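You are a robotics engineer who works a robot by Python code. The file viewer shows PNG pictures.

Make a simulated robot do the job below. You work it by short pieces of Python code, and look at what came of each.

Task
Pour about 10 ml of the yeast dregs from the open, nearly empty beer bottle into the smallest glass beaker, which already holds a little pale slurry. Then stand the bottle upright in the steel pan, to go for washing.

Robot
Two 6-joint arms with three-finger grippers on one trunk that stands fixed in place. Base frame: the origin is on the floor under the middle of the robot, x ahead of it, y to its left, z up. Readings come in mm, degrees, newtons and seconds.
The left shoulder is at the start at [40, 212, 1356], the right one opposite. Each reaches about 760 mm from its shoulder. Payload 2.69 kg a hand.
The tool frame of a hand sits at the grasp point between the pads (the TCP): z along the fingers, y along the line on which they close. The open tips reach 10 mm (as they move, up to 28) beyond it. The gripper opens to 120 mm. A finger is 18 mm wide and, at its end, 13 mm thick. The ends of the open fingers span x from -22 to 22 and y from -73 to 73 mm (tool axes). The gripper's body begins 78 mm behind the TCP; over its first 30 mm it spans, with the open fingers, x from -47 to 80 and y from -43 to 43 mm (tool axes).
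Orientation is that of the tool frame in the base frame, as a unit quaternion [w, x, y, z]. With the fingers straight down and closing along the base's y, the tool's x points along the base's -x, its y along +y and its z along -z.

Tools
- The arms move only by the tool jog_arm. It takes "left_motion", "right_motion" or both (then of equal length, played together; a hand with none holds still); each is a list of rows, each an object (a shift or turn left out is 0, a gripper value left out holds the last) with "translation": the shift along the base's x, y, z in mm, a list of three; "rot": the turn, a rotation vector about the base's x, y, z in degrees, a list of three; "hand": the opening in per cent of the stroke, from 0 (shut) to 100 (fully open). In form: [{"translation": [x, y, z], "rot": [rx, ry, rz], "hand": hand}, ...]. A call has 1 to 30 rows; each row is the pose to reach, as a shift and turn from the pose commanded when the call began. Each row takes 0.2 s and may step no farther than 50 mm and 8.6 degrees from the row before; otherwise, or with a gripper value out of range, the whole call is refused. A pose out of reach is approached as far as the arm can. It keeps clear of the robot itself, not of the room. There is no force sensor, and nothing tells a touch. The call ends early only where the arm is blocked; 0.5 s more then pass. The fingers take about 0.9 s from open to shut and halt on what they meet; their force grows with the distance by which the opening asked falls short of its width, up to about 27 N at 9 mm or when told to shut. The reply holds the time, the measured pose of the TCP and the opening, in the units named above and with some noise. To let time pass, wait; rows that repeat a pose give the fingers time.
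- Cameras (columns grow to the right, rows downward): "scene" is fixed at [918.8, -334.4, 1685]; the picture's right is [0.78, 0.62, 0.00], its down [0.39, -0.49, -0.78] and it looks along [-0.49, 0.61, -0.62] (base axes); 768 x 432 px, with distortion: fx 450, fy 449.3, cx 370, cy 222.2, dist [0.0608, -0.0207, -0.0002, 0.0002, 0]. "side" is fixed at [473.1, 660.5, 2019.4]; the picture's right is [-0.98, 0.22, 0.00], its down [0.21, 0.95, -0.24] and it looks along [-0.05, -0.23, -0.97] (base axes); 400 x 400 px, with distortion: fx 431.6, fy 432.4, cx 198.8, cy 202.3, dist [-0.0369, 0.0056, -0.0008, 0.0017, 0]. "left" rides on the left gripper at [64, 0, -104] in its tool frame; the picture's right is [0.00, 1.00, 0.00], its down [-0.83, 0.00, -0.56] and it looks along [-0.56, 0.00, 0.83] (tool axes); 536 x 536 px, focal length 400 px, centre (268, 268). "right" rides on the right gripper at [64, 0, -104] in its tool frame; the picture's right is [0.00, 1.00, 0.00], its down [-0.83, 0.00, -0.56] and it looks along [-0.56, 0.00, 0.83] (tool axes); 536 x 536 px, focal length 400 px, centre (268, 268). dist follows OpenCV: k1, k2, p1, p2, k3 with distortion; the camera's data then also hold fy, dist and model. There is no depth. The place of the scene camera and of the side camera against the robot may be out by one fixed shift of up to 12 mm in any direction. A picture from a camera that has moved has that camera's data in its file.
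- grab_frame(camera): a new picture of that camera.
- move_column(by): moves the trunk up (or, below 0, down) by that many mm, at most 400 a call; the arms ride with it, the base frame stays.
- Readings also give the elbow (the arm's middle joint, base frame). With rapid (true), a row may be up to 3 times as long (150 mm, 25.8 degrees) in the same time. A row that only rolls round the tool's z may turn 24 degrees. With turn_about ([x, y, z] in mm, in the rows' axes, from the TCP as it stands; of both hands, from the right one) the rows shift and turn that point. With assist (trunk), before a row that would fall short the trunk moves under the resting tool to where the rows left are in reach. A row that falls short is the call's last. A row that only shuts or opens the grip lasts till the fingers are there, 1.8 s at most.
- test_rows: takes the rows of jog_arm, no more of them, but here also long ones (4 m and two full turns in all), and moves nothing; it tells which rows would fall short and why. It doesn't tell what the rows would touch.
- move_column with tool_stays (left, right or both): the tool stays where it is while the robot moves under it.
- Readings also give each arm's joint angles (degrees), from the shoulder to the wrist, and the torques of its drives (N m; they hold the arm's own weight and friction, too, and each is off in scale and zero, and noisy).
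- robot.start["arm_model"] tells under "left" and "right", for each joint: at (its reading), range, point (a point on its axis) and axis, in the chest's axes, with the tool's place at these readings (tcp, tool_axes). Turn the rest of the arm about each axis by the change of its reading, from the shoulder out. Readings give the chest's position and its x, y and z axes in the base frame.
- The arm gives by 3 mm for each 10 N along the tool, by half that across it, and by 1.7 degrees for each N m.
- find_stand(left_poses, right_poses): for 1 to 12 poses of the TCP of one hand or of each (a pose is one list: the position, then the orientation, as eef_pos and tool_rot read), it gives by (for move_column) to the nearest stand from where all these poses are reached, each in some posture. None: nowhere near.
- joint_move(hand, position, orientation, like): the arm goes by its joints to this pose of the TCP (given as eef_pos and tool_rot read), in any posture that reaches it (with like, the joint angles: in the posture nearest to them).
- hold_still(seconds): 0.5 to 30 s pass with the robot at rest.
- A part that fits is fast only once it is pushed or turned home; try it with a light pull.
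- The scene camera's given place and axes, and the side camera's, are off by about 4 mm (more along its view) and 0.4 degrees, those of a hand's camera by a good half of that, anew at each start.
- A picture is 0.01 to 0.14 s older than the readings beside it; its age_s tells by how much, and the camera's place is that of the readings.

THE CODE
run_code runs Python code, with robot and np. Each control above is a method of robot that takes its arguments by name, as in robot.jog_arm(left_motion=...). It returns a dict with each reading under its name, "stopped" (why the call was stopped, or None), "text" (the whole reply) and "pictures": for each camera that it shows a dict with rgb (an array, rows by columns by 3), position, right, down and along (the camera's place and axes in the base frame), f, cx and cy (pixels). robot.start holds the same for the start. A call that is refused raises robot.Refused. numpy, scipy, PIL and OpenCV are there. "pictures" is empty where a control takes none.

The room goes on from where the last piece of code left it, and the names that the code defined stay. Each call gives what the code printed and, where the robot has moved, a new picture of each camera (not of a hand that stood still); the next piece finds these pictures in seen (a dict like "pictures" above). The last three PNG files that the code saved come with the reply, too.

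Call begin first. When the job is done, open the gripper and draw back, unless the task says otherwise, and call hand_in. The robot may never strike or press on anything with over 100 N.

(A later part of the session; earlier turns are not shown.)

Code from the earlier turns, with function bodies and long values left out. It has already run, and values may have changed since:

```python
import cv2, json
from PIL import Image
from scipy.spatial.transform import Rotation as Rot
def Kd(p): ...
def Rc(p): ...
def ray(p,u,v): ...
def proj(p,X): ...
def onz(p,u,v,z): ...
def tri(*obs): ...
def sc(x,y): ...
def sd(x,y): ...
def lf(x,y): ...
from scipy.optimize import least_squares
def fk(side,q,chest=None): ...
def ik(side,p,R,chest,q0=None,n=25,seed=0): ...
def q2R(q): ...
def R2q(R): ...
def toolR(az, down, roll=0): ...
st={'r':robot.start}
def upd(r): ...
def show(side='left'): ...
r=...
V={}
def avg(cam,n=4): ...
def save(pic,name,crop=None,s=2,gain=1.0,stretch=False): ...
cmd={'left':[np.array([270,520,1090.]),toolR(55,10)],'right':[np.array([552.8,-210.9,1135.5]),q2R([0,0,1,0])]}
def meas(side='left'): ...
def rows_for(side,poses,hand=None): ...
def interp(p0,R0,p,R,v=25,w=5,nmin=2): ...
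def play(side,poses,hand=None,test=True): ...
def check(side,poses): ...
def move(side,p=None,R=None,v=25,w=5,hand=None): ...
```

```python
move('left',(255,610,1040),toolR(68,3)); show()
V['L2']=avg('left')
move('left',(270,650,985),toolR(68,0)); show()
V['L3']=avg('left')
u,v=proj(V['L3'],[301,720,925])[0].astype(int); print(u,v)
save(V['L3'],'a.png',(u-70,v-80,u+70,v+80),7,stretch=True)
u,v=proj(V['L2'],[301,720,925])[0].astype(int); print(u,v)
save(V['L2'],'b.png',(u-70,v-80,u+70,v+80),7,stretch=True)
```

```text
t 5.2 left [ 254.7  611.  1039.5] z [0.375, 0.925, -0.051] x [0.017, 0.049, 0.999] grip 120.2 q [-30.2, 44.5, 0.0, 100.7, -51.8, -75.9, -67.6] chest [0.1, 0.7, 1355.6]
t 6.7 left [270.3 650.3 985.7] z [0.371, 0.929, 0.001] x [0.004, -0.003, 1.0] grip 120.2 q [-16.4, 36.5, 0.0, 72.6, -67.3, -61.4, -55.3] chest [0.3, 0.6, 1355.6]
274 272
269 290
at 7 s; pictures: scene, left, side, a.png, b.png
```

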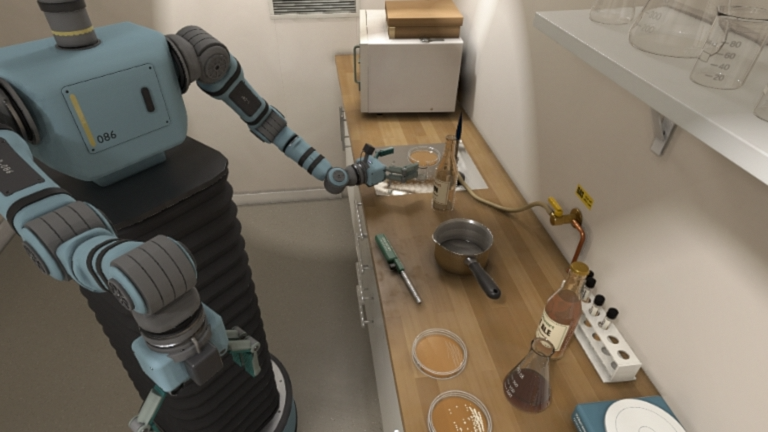

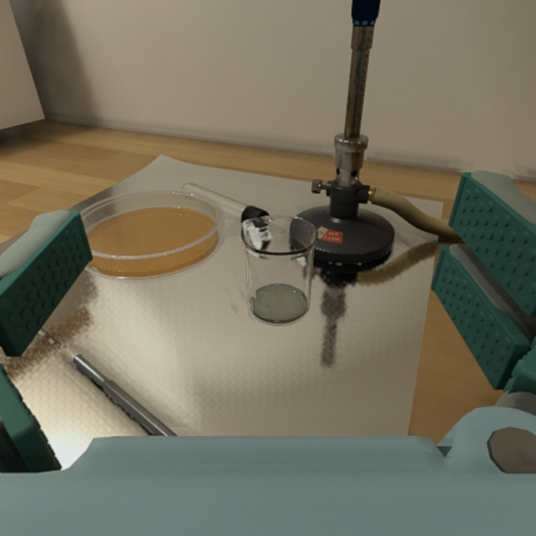

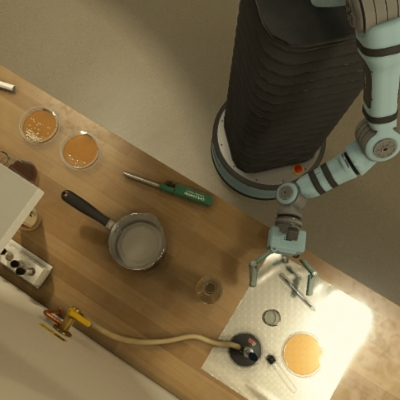

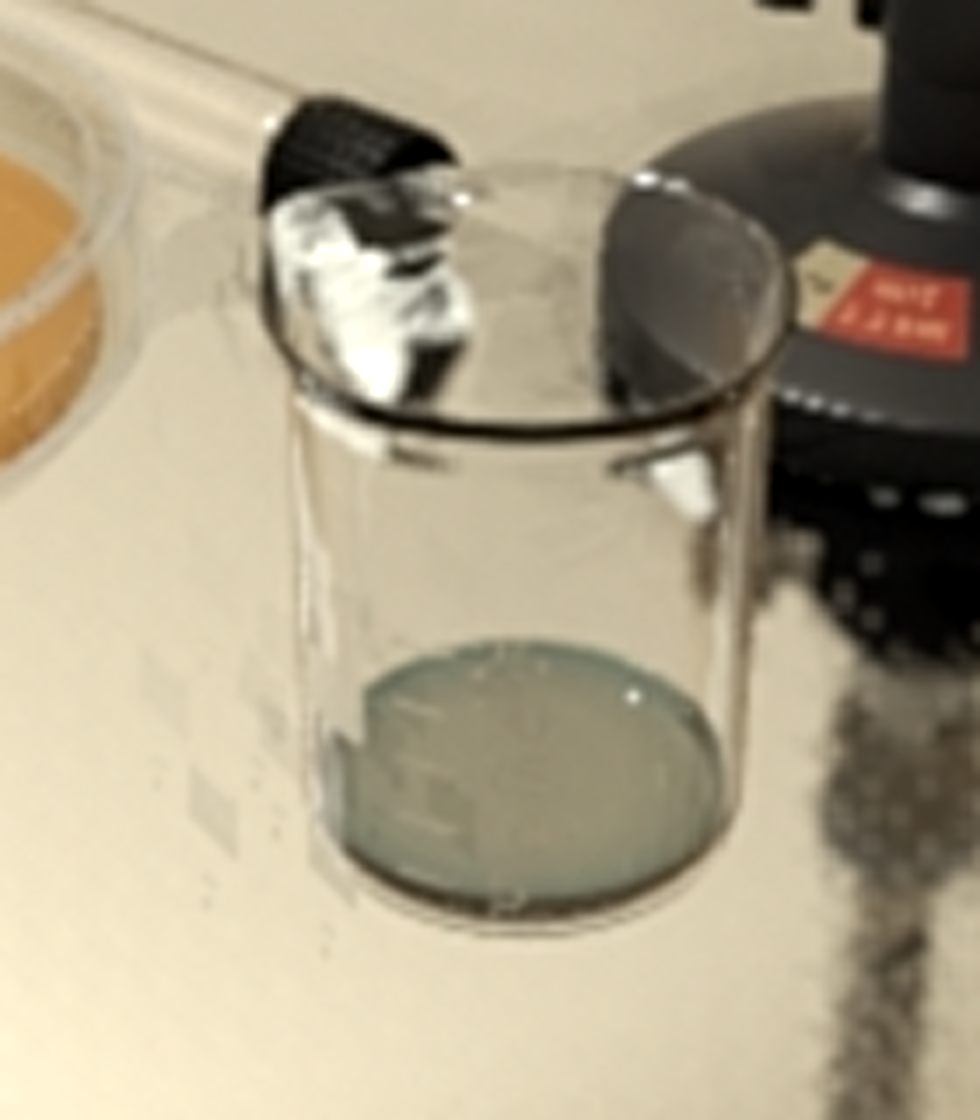

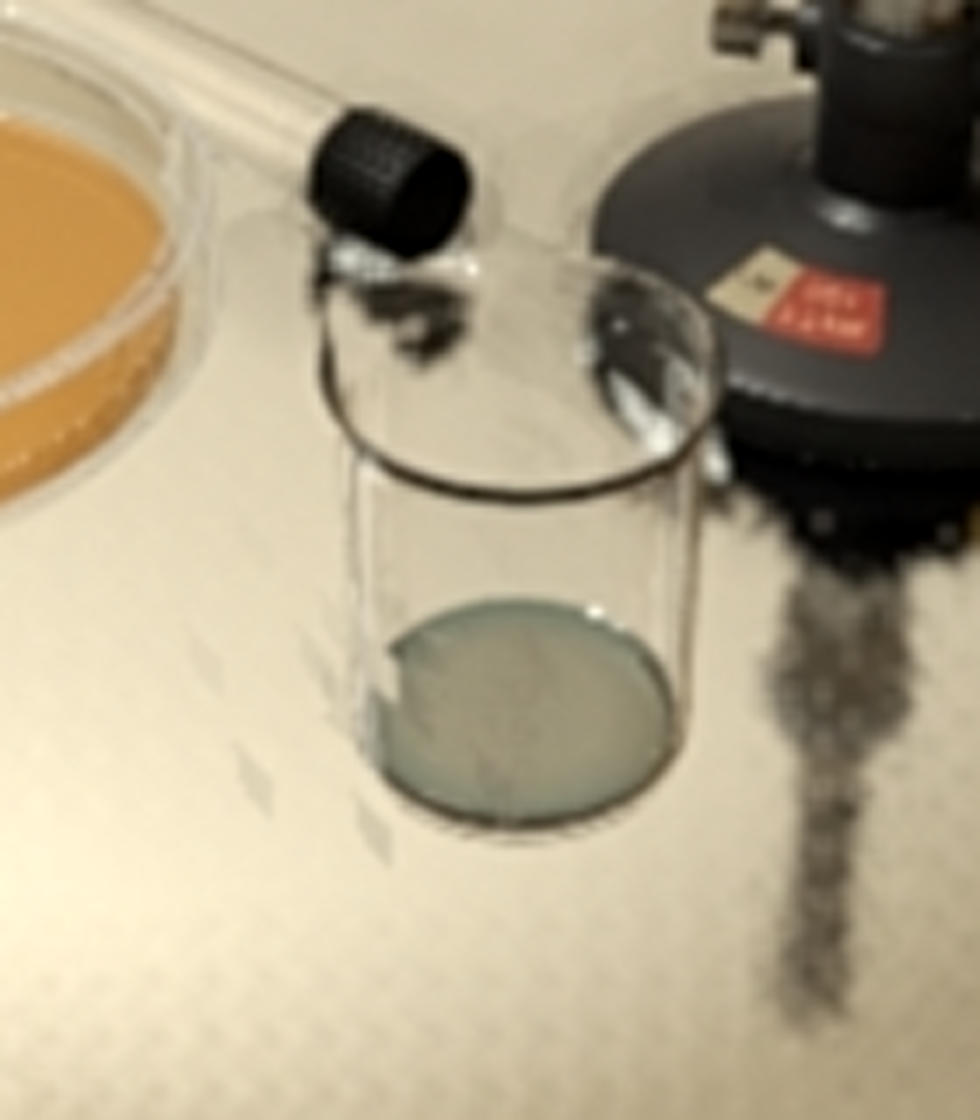

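```python
np.set_printoptions(precision=2,suppress=True,linewidth=160)
def fitcirc(obs,x0):
    def res(x):
        out=[]
        for p,pts in obs:
            for u,v in pts:
                out.append(np.linalg.norm(onz(p,u,v,x[2])[:2]-x[:2])-x[3])
        return out
    r=least_squares(res,x0); return r.x,np.std(r.fun)
def cr(o,s,pts): return [(o[0]+x/s,o[1]+y/s) for x,y in pts]
rim=[(V['L3'],cr((204,192),7,[(520,432),(400,415),(300,365),(268,290),(650,422),(740,385),(790,300),(740,215),(650,180),(540,165)])),
     (V['L2'],cr((199,210),7,[(520,497),(420,478),(350,425),(325,360),(620,483),(690,440),(722,370),(680,295),(600,262)])),
     (V['L1'],cr((130,200),9,[(350,450),(250,425),(187,340),(470,425),(560,365),(583,290),(530,207),(430,187)]))]
print('rim',fitcirc(rim,[300,720,950,17]))
liq=[(V['L3'],cr((204,192),7,[(520,641),(420,660),(620,655),(690,700),(722,770),(520,918),(420,903),(620,903),(700,860),(350,855)])),
     (V['L2'],cr((199,210),7,[(520,598),(430,620),(610,618),(665,670),(520,828),(430,808),(610,808),(670,755)])),
     (V['L1'],cr((130,200),9,[(470,530),(370,560),(570,555),(625,630),(430,763),(340,735),(550,735)]))]
print('liq',fitcirc(liq,[300,720,903,15]))
move('left',(260,570,1030),toolR(50,0))
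move('left',(310,510,1040),toolR(42,-12)); show()
V['B1']=avg('left')
save(V['B1'],'a.png',(150,0,400,440),3,stretch=True)
```

```text
rim (array([307.05, 725.76, 944.97,  20.36]), np.float64(0.6669238145999613))
liq (array([307.89, 729.35, 895.45,  18.42]), np.float64(0.6523329667487612))
t 9.8 left [ 310.7  508.1 1039.9] z [0.724, 0.658, 0.206] x [-0.151, -0.141, 0.978] grip 120.2 q [-28.3, 29.9, 0.0, 93.4, -96.6, -56.7, -48.8] chest [0.2, 0.5, 1355.6]
at 10 s; pictures: scene, left, side, a.png
```

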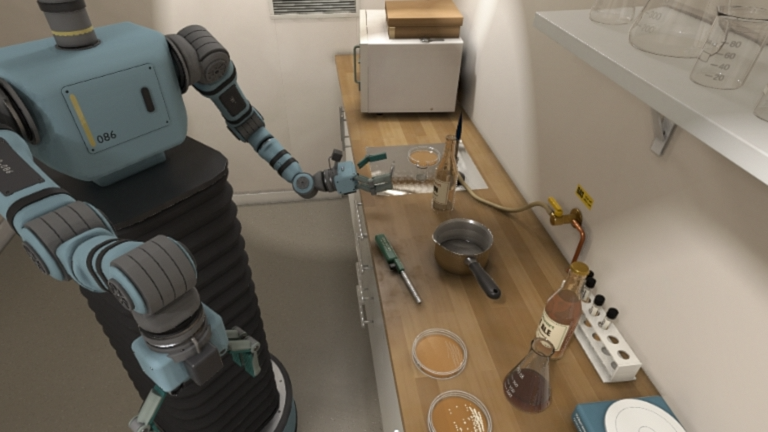

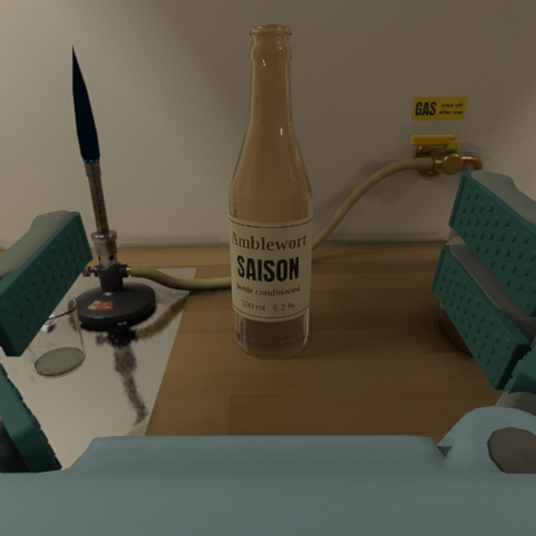

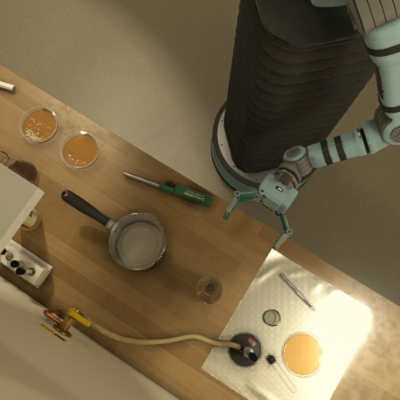

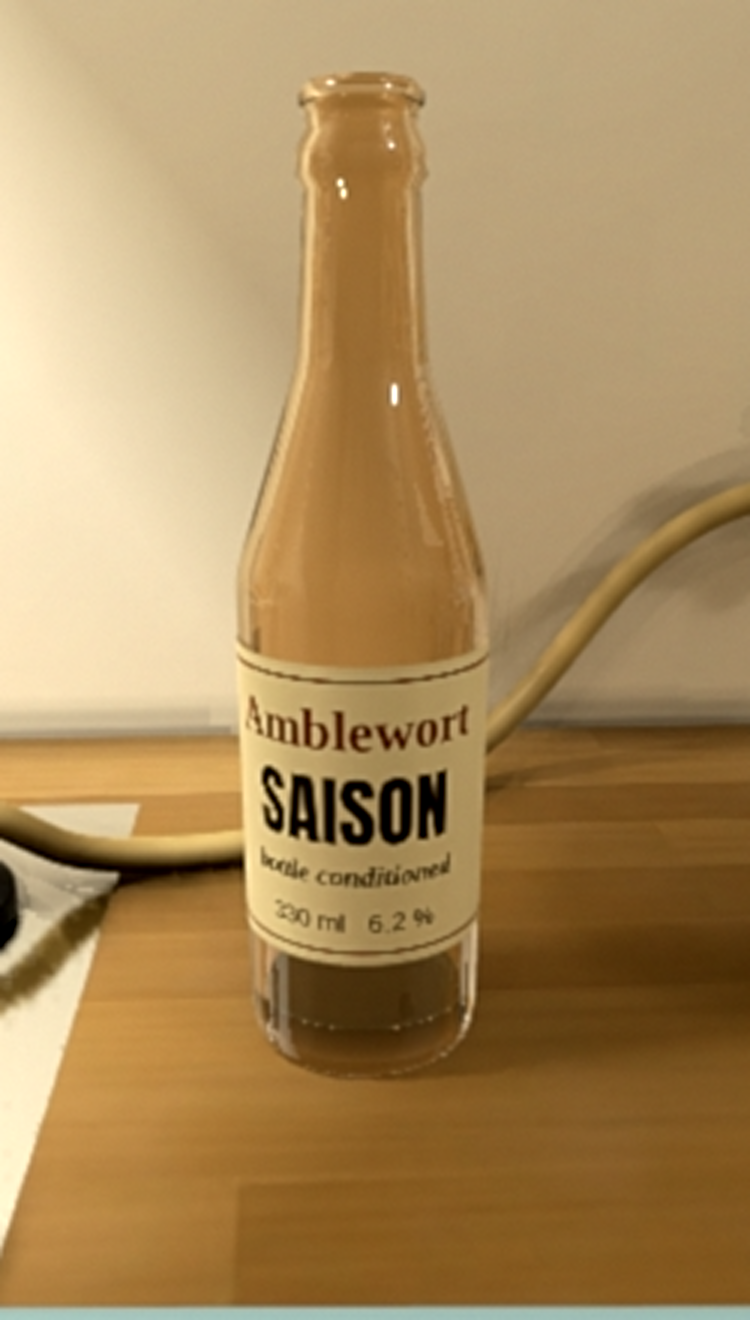

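```python
views={'B2':((335,470,1050),toolR(60,-8)),
       'B3':((270,560,1050),toolR(22,-8)),
       'K1':((200,670,990),toolR(25,0)),
       'K2':((235,690,975),toolR(25,-5)),
       'K3':((265,680,1040),toolR(50,35)),
       'K4':((255,650,1060),toolR(55,25,35)),
       'K5':((255,650,1060),toolR(55,25,-35))}
q=np.array(st['r']['left_joint angles']); pc,Rcur=cmd['left']
for k,(p,R) in views.items():
    es=[];qs=[]
    for pp,RR in interp(pc,Rcur,np.array(p,float),R):
        q,e=ik('left',pp,RR,1355.6,q); es.append(e);qs.append(q)
    pts=fk('left',q,1355.6)[2]
    print(k,q.round(0),max(es).round(1),'min|j6|',np.abs(np.array(qs)[:,5]).min().round(0),'elbow',pts[3].round(0),'wrist',pts[5].round(0))
    pc,Rcur=np.array(p,float),R
```

```text
B2 [-15.  14.   0.  99. -89. -64. -78.] 0.0 min|j6| 57.0 elbow [  -8.  283. 1074.] wrist [ 226.  281. 1019.]
B3 [ -47.   52.    0.   86. -105.  -59.  -13.] 0.0 min|j6| 57.0 elbow [ -73.  442. 1211.] wrist [  68.  478. 1019.]
K1 [ -33.   48.    0.   41. -132.  -61.   26.] 0.0 min|j6| 59.0 elbow [ -43.  430. 1176.] wrist [  0. 577. 990.]
K2 [  -8.   44.    0.   12. -152.  -68.   37.] 13.6 min|j6| 63.0 elbow [  39.  417. 1144.] wrist [ 39. 584. 971.]
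K3 [-62.  90.   0.  91. -17. -49. -34.] 67.5 min|j6| 49.0 elbow [  54.  506. 1331.] wrist [ 166.  527. 1120.]
K4 [-65.  90.   0. 105. -19. -73. -67.] 38.9 min|j6| 50.0 elbow [  52.  506. 1331.] wrist [ 154.  471. 1116.]
K5 [-65.  90.   0. 105. -19. -73.   3.] 29.6 min|j6| 73.0 elbow [  52.  506. 1331.] wrist [ 154.  471. 1116.]
at 10 s; pictures: none, as the robot has not moved
```

```python
for k in ['B2','B3','K1']:
    p,R=views[k]
    if k=='K1':
        move('left',(215,620,1040),toolR(25,0))
    move('left',p,R); robot.hold_still(seconds=0.5); show(); V[k]=avg('left')
save(V['B2'],'a.png',None,2,gain=1.3)
save(V['B3'],'b.png',None,2,gain=1.3)
u,v=proj(V['K1'],[305,724,925])[0].astype(int); print(u,v)
save(V['K1'],'c.png',(u-70,v-80,u+70,v+80),7,stretch=True)
```

```text
t 11.4 left [ 335.9  469.7 1050.4] z [0.495, 0.858, 0.138] x [-0.067, -0.12, 0.99] grip 120.2 q [-15.1, 13.8, 0.0, 98.7, -88.9, -63.8, -78.6] chest [0.0, 0.6, 1355.6]
t 14.5 left [ 270.   560.3 1049.2] z [0.92, 0.368, 0.135] x [-0.123, -0.054, 0.991] grip 120.2 q [-47.0, 51.9, 0.0, 85.7, -104.8, -59.1, -12.8] chest [0.1, 0.7, 1355.6]
t 17.9 left [200.7 670.3 989.5] z [0.907, 0.421, 0.002] x [-0.001, -0.002, 1.0] grip 120.2 q [-32.5, 47.8, 0.0, 40.9, -132.3, -60.8, 26.5] chest [0.2, 0.7, 1355.6]
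261 241
at 18 s; pictures: scene, left, side, a.png, b.png, c.png
```

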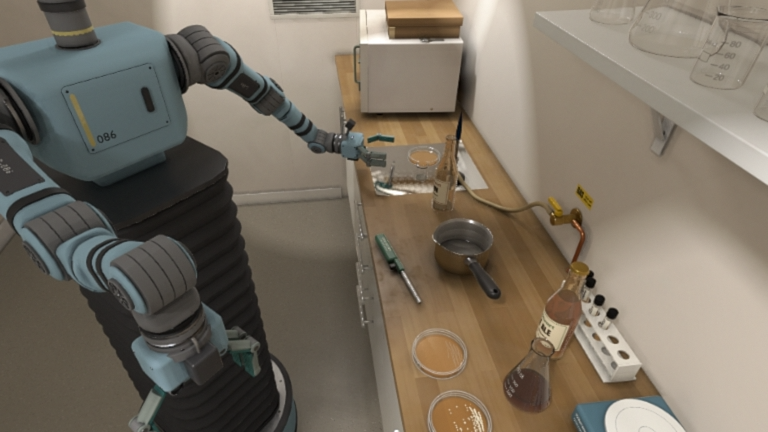

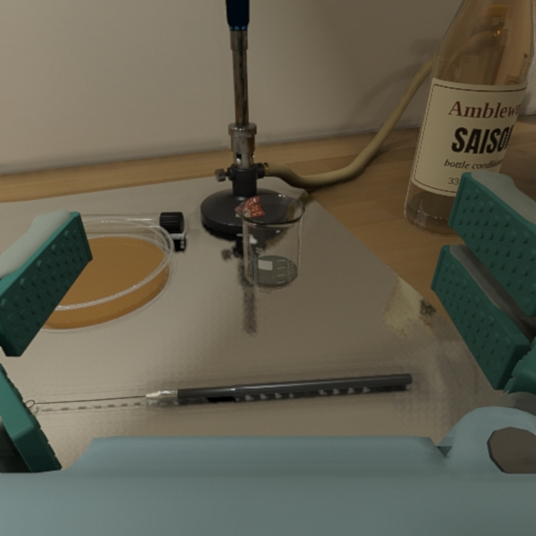

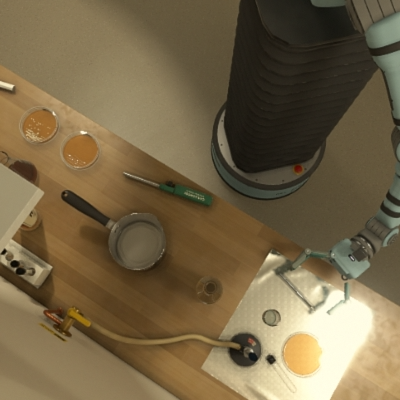

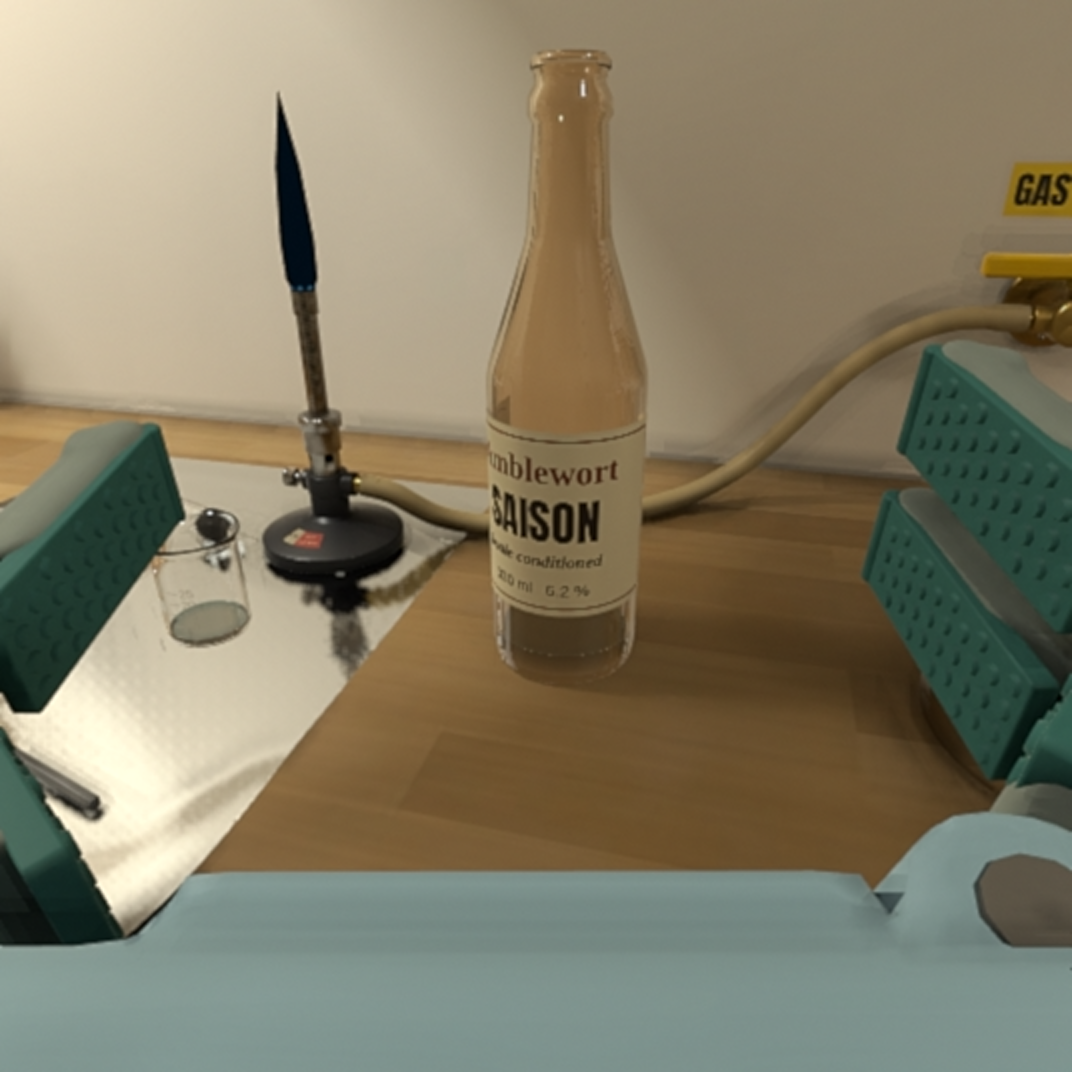

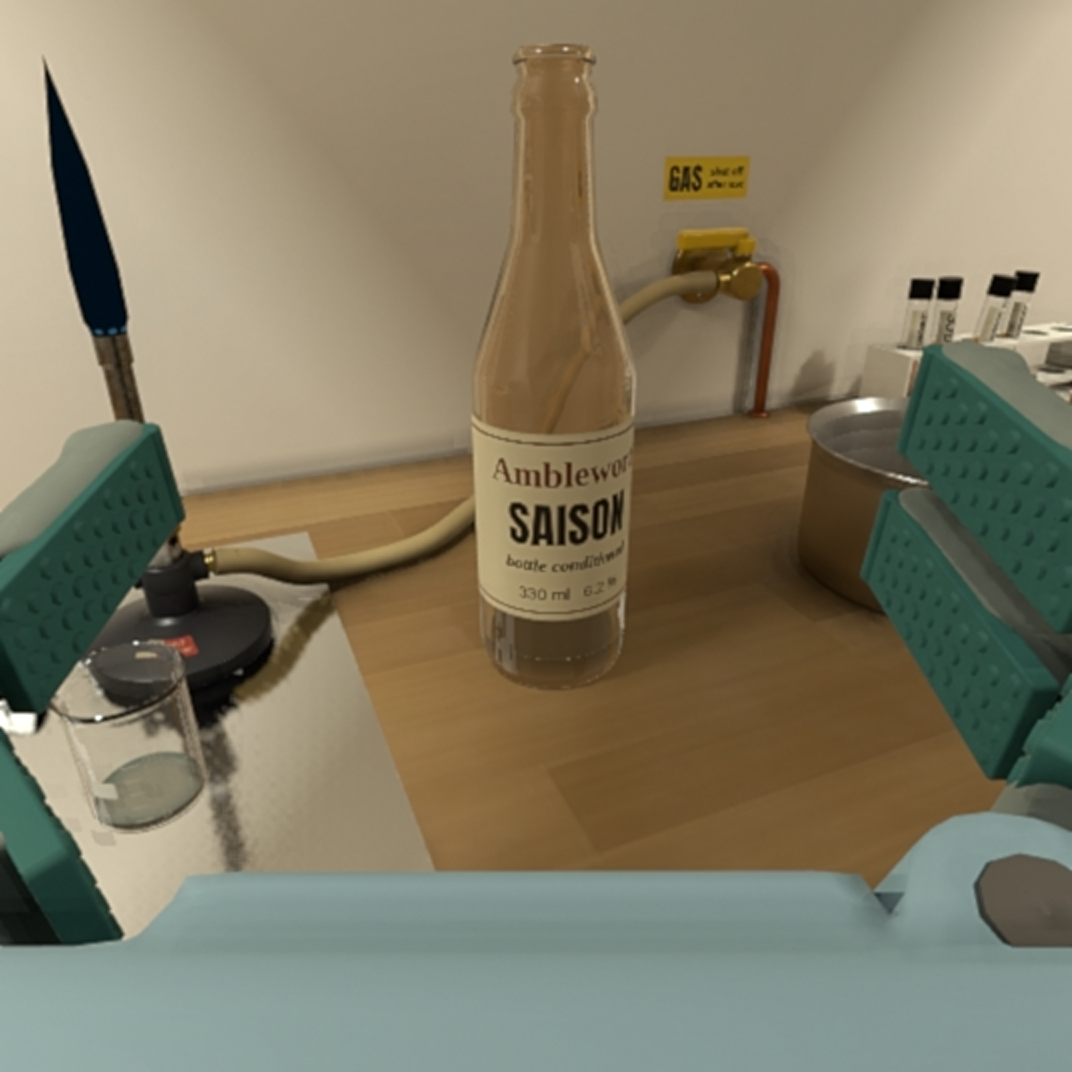

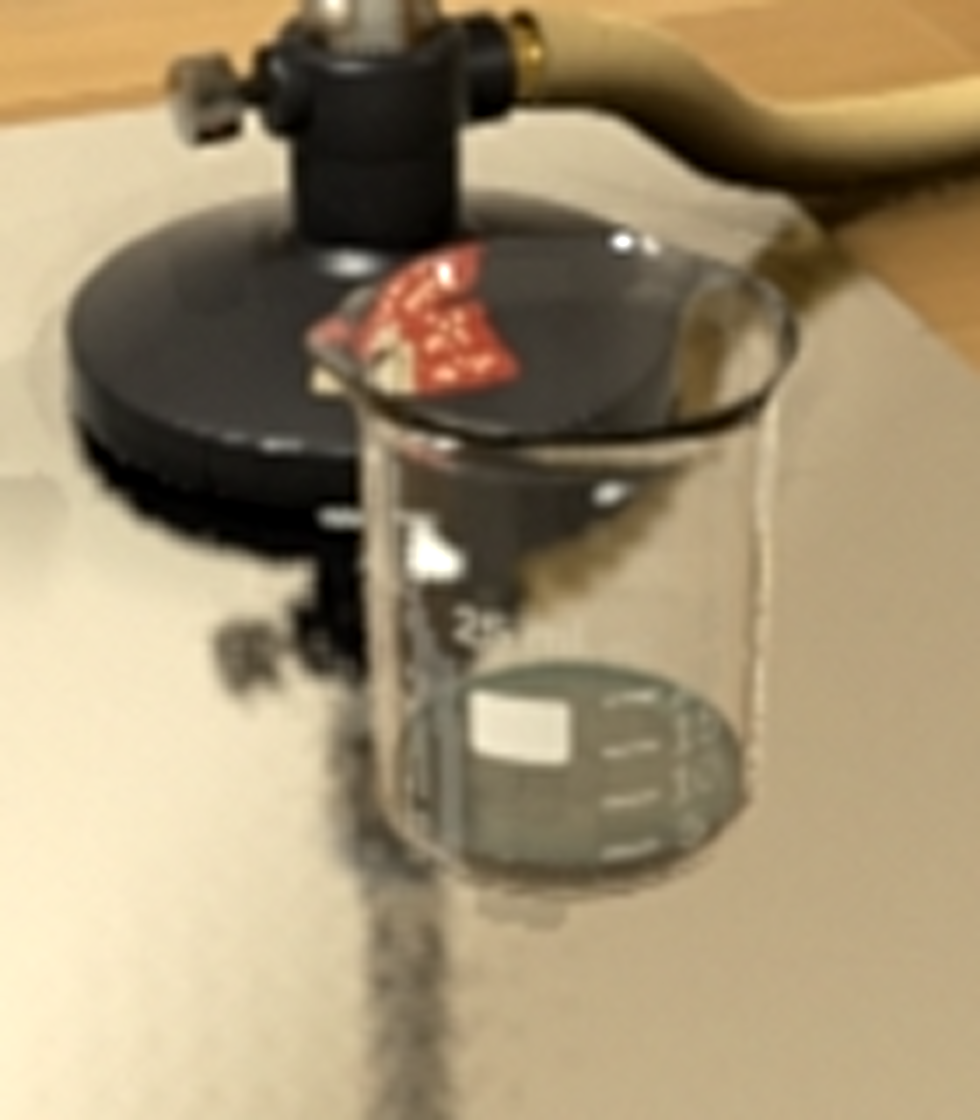

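```python
K1b=avg('left',16); V['K1']=K1b
move('left',(215,620,1050),toolR(35,0))
tg=[('K4',(265,600,1060),toolR(55,12,35)),('K5',(265,600,1060),toolR(55,12,-40))]
for k,p,R in tg:
    t=check('left',interp(*cmd['left'],np.array(p,float),R)); print(t)
    if t.startswith('every'):
        move('left',p,R); robot.hold_still(seconds=0.5); show(); V[k]=avg('left')
move('left',(280,540,1060),toolR(45,0))
robot.hold_still(seconds=0.5); V['B4']=avg('left')
save(V['K4'],'a.png',None,2,gain=1.3)
save(V['K5'],'b.png',None,2,gain=1.3)
save(V['K1'],'c.png',(235,230,310,300),14,stretch=True)
```

```text
every row is in reach
t 22.9 left [ 264.8  601.  1058.8] z [0.56, 0.802, -0.209] x [0.569, -0.189, 0.801] grip 120.2 q [-51.1, 69.7, 0.0, 113.0, -35.4, -77.3, -87.1] chest [0.1, 0.7, 1355.6]
every row is in reach
t 28.3 left [ 264.3  599.9 1059. ] z [0.563, 0.799, -0.213] x [-0.434, 0.505, 0.747] grip 120.2 q [-52.3, 71.1, 0.0, 113.4, -34.8, -77.8, -10.7] chest [0.1, 0.7, 1355.6]
at 32 s; pictures: scene, left, side, a.png, b.png, c.png
```

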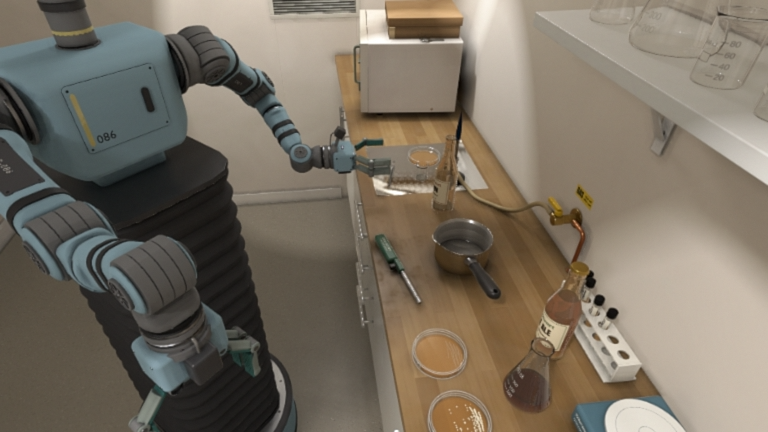

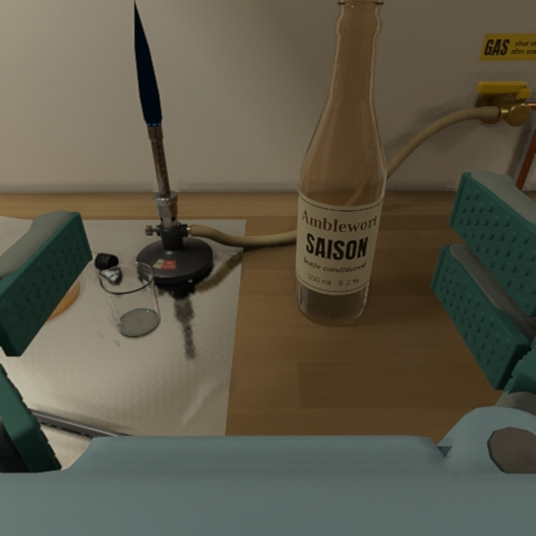

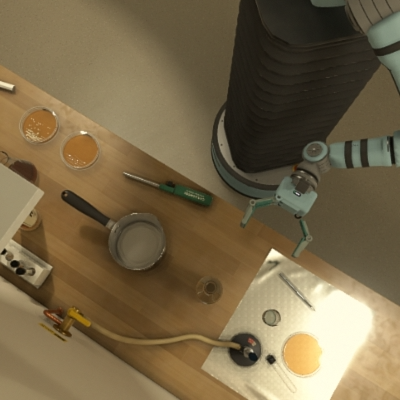

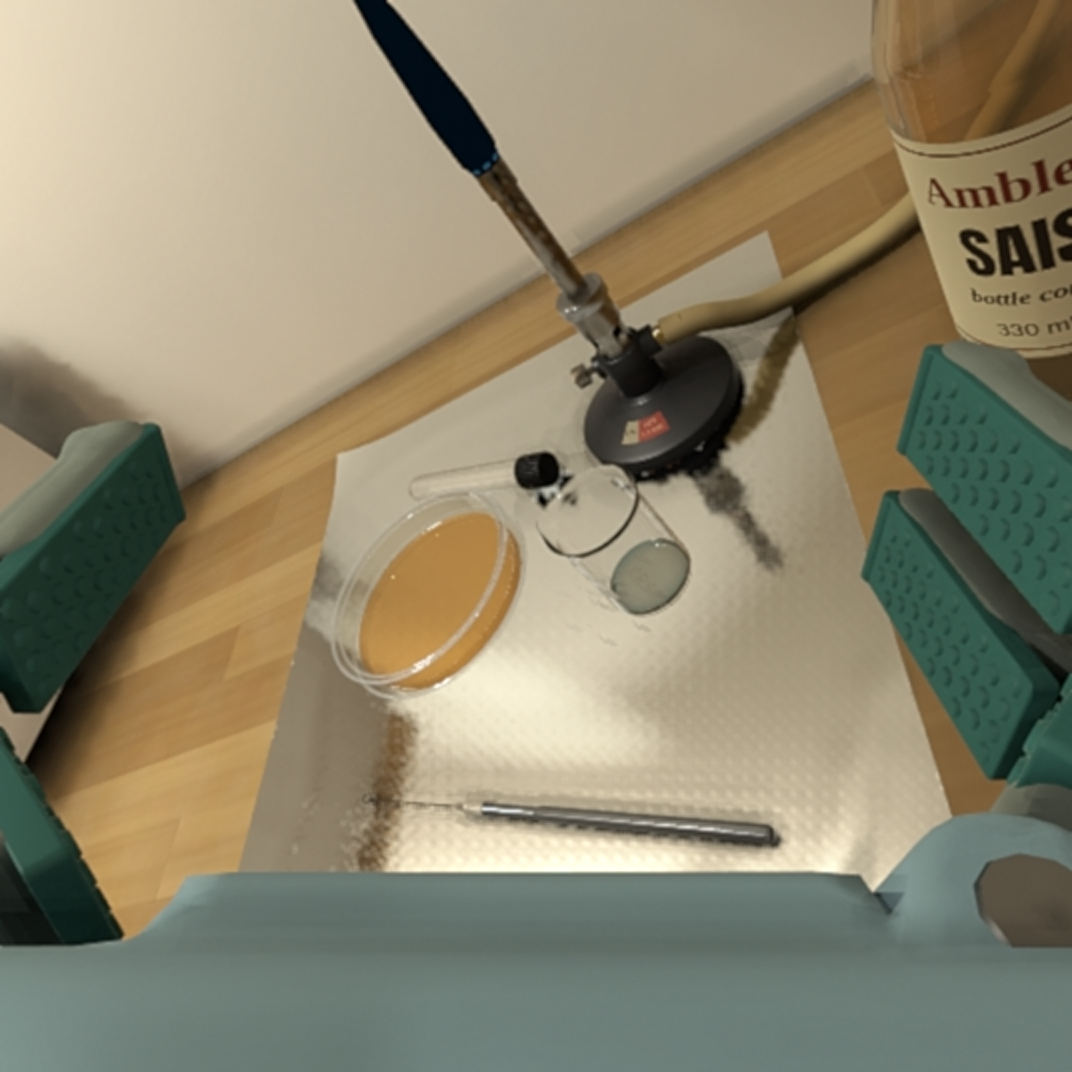

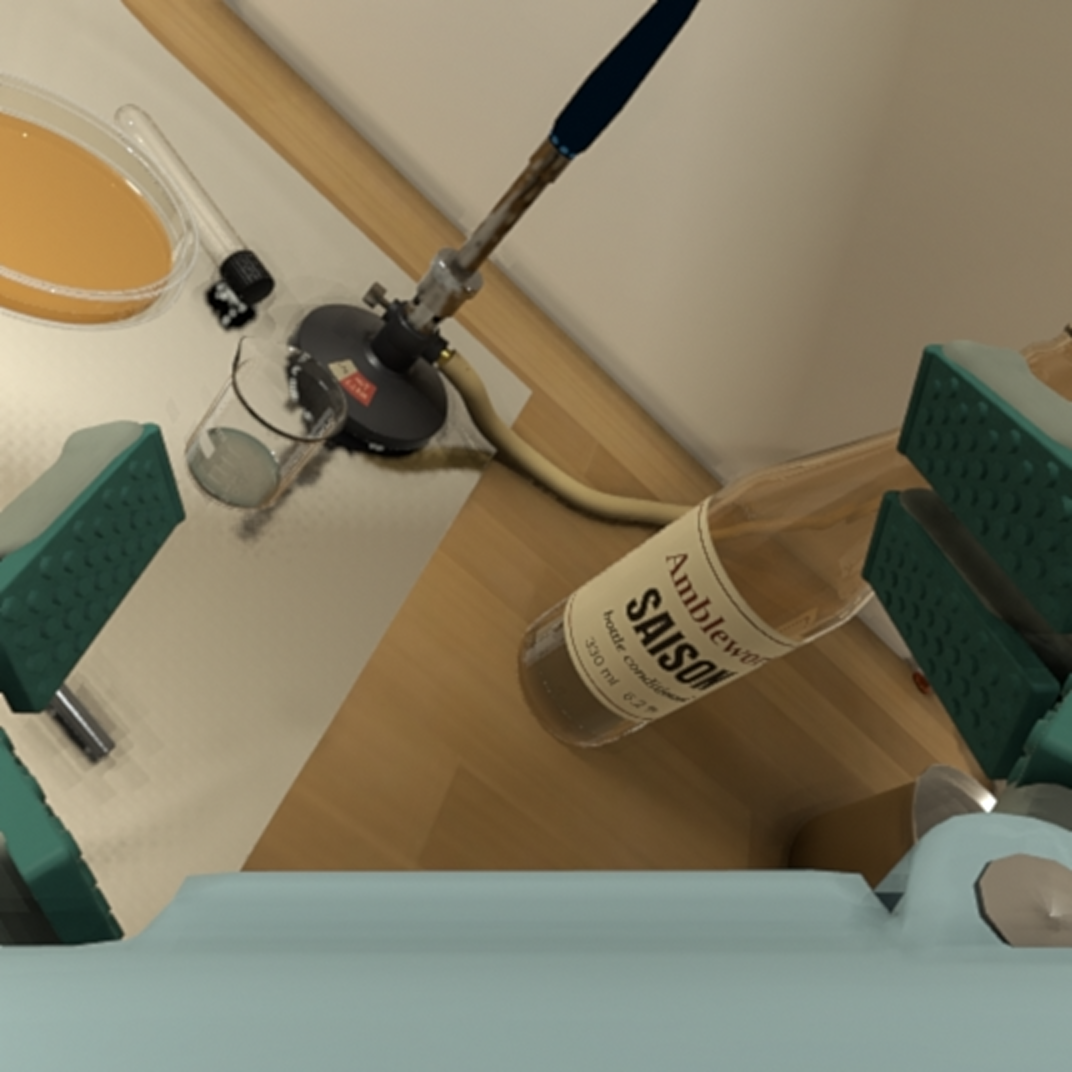

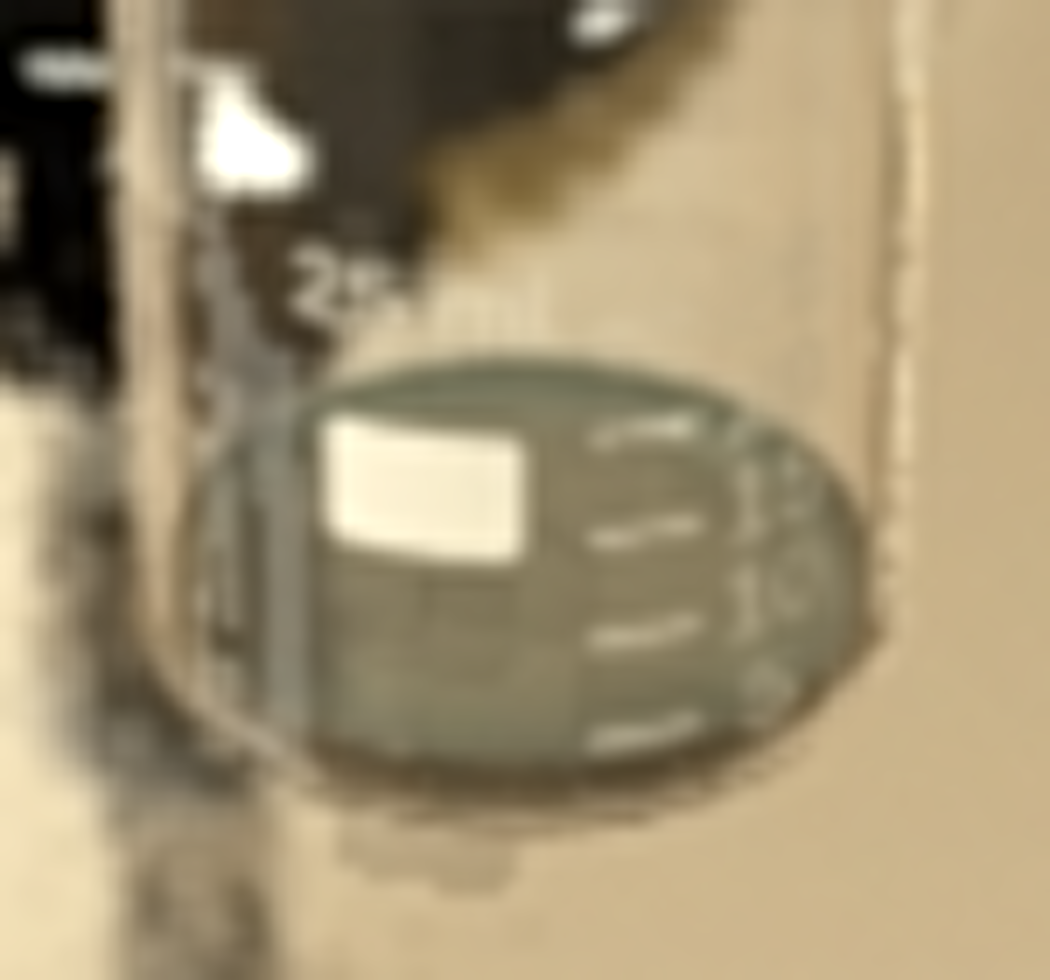

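```python
keys=['L1','L2','L3','B1','B2','B3','K1','K4','K5','B4']
stack=np.array([V[k]['rgb'].mean(2) for k in keys])
mask=np.ones((536,536),np.uint8)*255
cv2.fillPoly(mask,[np.array([(0,235),(35,205),(85,205),(100,262),(30,360),(70,430),(440,430),(470,380),(425,290),(455,165),(536,165),(536,536),(0,536)])],0)
sift=cv2.SIFT_create(contrastThreshold=0.008,enable_precise_upscale=True)
def feats(p,m=mask):
    g=p['rgb'].mean(2); g=np.clip(g/np.percentile(g,99)*255,0,255).astype(np.uint8)
    kp,de=sift.detectAndCompute(g,m); return np.array([k.pt for k in kp])+0.5,de
F={k:feats(V[k]) for k in keys}
import itertools
bf=cv2.BFMatcher(); M=[]
for a,b in itertools.combinations(keys,2):
    n=0
    for m1,m2 in bf.knnMatch(F[a][1],F[b][1],k=2):
        if m1.distance<0.7*m2.distance:
            pa,pb=F[a][0][m1.queryIdx],F[b][0][m1.trainIdx]
            X,e=tri((V[a],*pa),(V[b],*pb))
            if e.max()<3 and 885<X[2]<1200 and 700<X[0]+X[1]<1450: M.append((a,m1.queryIdx,b,m1.trainIdx));n+=1
par={}
def find(x):
    par.setdefault(x,x)
    while par[x]!=x: x=par[x]
    return x
for a,i,b,j in M: par[find((a,i))]=find((b,j))
T={}
for x in list(par): T.setdefault(find(x),[]).append(x)
tracks=[[(k,*F[k][0][i]) for k,i in t] for t in T.values() if len(t)>=3 and len({k for k,i in t})==len(t)]
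print(len(M),len(tracks),np.bincount([len(t) for t in tracks]),{k:sum(any(o[0]==k for o in t) for t in tracks) for k in keys})
def corr(p,c,d=None):
    o=dict(p); R=Rc(p)
    o['position']=np.array(p['position'])+R.T@c[:3]
    R2=Rot.from_rotvec(np.radians(c[3:6])).as_matrix()@R
    if d is not None:
        o['position']=o['position']+d[:3]; R2=Rot.from_rotvec(np.radians(d[3:6])).as_matrix()@R2
    o['right'],o['down'],o['along']=R2; return o
def pin(p,X):
    Xc=(X-p['position'])@Rc(p).T; return Xc[...,:2]/Xc[...,2:]*p['f']+[p['cx'],p['cy']]
def ba(tracks):
    X0=np.array([tri(*[(V[k],u,v) for k,u,v in t])[0] for t in tracks])
    ob={k:(np.array([i for i,t in enumerate(tracks) for o in t if o[0]==k],int),np.array([o[1:] for t in tracks for o in t if o[0]==k]).reshape(-1,2)) for k in keys}
    nk=len(keys)
    def res(x):
        c=x[:6];d=x[6:6+6*nk].reshape(nk,6);X=x[6+6*nk:].reshape(-1,3)
        out=[c/np.array([3,3,6,.4,.4,.4]),(d/np.array([.3,.3,.3,.06,.06,.06])).ravel()]
        for i,k in enumerate(keys): out.append(((pin(corr(V[k],c,d[i]),X[ob[k][0]])-ob[k][1])/0.4).ravel())
        return np.concatenate(out)
    r=least_squares(res,np.r_[np.zeros(6+6*nk),X0.ravel()],loss='soft_l1',max_nfev=40)
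    x=r.x; c=x[:6];d=x[6:6+6*nk].reshape(nk,6);X=x[6+6*nk:].reshape(-1,3)
    err=np.zeros(len(tracks))
    for i,k in enumerate(keys):
        e=np.linalg.norm(pin(corr(V[k],c,d[i]),X[ob[k][0]])-ob[k][1],axis=1); np.maximum.at(err,ob[k][0],e)
    cov=np.linalg.pinv(r.jac.T@r.jac)
    return c,d,X,err,np.sqrt(np.diag(cov))[:6]
c,d,X,err,sg=ba(tracks); print(c,sg,np.percentile(err,[25,50,75,90]))
tracks=[t for t,e in zip(tracks,err) if e<1.3]
c,d,X,err,sg=ba(tracks); print(len(tracks),c,sg,np.percentile(err,[25,50,75,90])); print(d); print(np.sort(X[:,2]).round(0))
```

```text
1805 244 [  0   0   0 134  49  27  19   7   4   3   1] {'L1': 114, 'L2': 88, 'L3': 52, 'B1': 119, 'B2': 70, 'B3': 99, 'K1': 42, 'K4': 111, 'K5': 112, 'B4': 158}
[-0.47  0.89 -3.76  0.01 -0.08  0.17] [0.74 0.79 1.01 0.1  0.09 0.11] [0.37 0.87 1.99 5.86]
154 [ 0.57  0.91 -5.65  0.35 -0.06  0.14] [0.47 0.6  0.69 0.09 0.09 0.09] [0.24 0.36 0.7  1.  ]
[[-0.34 -0.3  -0.33  0.06  0.05 -0.05]
 [-0.22 -0.19 -0.07  0.04  0.06  0.04]
 [-0.   -0.02  0.16 -0.02 -0.02 -0.04]
 [ 0.07  1.37  0.06 -0.02  0.07  0.02]
 [-0.01 -0.18 -0.07  0.06  0.02  0.01]
 [-0.33  0.06 -0.07  0.07 -0.   -0.01]
 [ 0.14  0.11  0.21 -0.06  0.01  0.02]
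 [ 0.07  0.2  -0.15 -0.03 -0.07 -0.01]
 [ 0.12  0.24  0.06 -0.04 -0.06  0.  ]
 [ 0.57 -0.57  0.14 -0.02 -0.05  0.01]]
[ 878.  881.  889.  895.  895.  895.  896.  897.  899.  899.  899.  900.  901.  901.  902.  902.  903.  906.  906.  907.  911.  911.  912.  912.  912.  912.
  913.  913.  913.  914.  914.  914.  914.  914.  914.  915.  918.  919.  926.  927.  929.  932.  932.  933.  934.  935.  935.  935.  936.  936.  936.  936.
  936.  937.  937.  938.  938.  939.  940.  940.  940.  941.  942.  942.  942.  944.  945.  945.  946.  946.  947.  947.  949.  950.  951.  952.  952.  956.
  956.  960.  963.  964.  965.  966.  968.  968.  968.  968.  968.  968.  968.  968.  968.  969.  970.  971.  971.  973.  973.  973.  974.  976.  977.  977.
  980.  980.  980.  981.  981.  981.  981.  982.  985.  985.  991.  992.  992.  993.  993.  993.  993.  993.  993.  994.  994.  995.  995.  997.  998.  999.
 1013. 1022. 1026. 1026. 1034. 1037. 1037. 1038. 1039. 1042. 1064. 1070. 1070. 1071. 1071. 1075. 1075. 1075. 1075. 1081. 1082. 1088. 1088. 1120.]
at 32 s; pictures: none, as the robot has not moved
```

```python
cL=c.copy()
W={k:corr(V[k],cL,d[i]) for i,k in enumerate(keys)}
rim=[(W['L3'],cr((204,192),7,[(520,432),(400,415),(300,365),(650,422),(740,385),(790,300),(740,215),(650,180),(540,165)])),
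     (W['L2'],cr((199,210),7,[(520,497),(420,478),(350,425),(620,483),(690,440),(722,370),(680,295),(600,262)])),
     (W['L1'],cr((130,200),9,[(350,450),(250,425),(470,425),(560,365),(583,290),(530,207),(430,187)])),
     (W['K1'],cr((191,161),7,[(560,438),(460,430),(680,428),(760,395),(795,335),(750,272),(660,245),(560,235)])),
     (W['K4'],cr((0,0),2,[(575,555),(610,541),(636,505),(625,474),(550,548)])),
     (W['K5'],cr((0,0),2,[(240,398),(270,428),(310,441),(343,425),(335,385)]))]
xr,e=fitcirc(rim,[300,720,950,17]);print('rim',xr,e)
liqb=[(W['L3'],cr((204,192),7,[(520,641),(420,660),(620,655),(690,700)])),
     (W['L2'],cr((199,210),7,[(520,598),(430,620),(610,618),(665,670)])),
     (W['L1'],cr((130,200),9,[(470,530),(370,560),(570,555)])),
     (W['K1'],cr((235,230),14,[(520,358),(400,372),(650,375),(780,435),(850,510)]))]
print('liq back',fitcirc(liqb,[300,720,903,15]))
def circ(c,z,r,n=90):
    a=np.linspace(0,2*np.pi,n); return np.c_[c[0]+r*np.cos(a),c[1]+r*np.sin(a),np.full(n,z)]
def overlay(p,crop,s,curves,name=None,stretch=True):
    im=p['rgb'].astype(np.float32)[crop[1]:crop[3],crop[0]:crop[2]]
    if stretch:
        lo,hi=np.percentile(im,[0.5,99.5]); im=(im-lo)/(hi-lo)*255
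    im=np.ascontiguousarray(np.clip(cv2.resize(im,None,fx=s,fy=s,interpolation=cv2.INTER_CUBIC),0,255).astype(np.uint8))
    for C,col in curves:
        for u,v in (proj(p,C)-crop[:2])*s: cv2.circle(im,(int(u),int(v)),1,col,-1)
    if name: Image.fromarray(im).save(name)
    return im
def cyl_hit(p,u,v,c,r,front=True):
    o,dr=ray(p,u,v); oo=o[:2]-c[:2]; A=dr[:2]@dr[:2];B=oo@dr[:2];C=oo@oo-r*r
    t=(-B+(-1 if front else 1)*np.sqrt(B*B-A*C))/A; return o+t*dr
for pt in cr((235,230),14,[(645,428),(645,530),(645,633),(645,732)]): print('mark',cyl_hit(W['K1'],*pt,xr,17))
ims=[]
for k in ['L3','K1','K4','K5','B4','B2']:
    u,v=proj(W[k],[xr[0],xr[1],925])[0].astype(int)
    ims.append(overlay(W[k],(u-50,v-60,u+50,v+60),5,[(circ(xr,xr[2],xr[3],40),(255,0,0)),(circ(xr,901,17,40),(0,0,255)),(circ(xr,905,16,40),(0,160,0))]))
Image.fromarray(np.vstack([np.hstack(ims[:3]),np.hstack(ims[3:])])).save('a.png')
save(W['B1'],'b.png',(220,10,330,200),6,stretch=True)
save(W['B1'],'c.png',(220,190,330,380),6,stretch=True)
```

```text
rim [302.1  714.17 950.36  19.75] 0.5035670642232054
liq back (array([302.85, 714.82, 906.21,  15.7 ]), np.float64(0.18857633771700033))
mark [289.43 702.83 923.51]
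mark [289.49 702.77 918.17]
mark [289.55 702.7  912.65]
mark [289.6  702.64 907.2 ]
at 32 s; pictures: a.png, b.png, c.png
```

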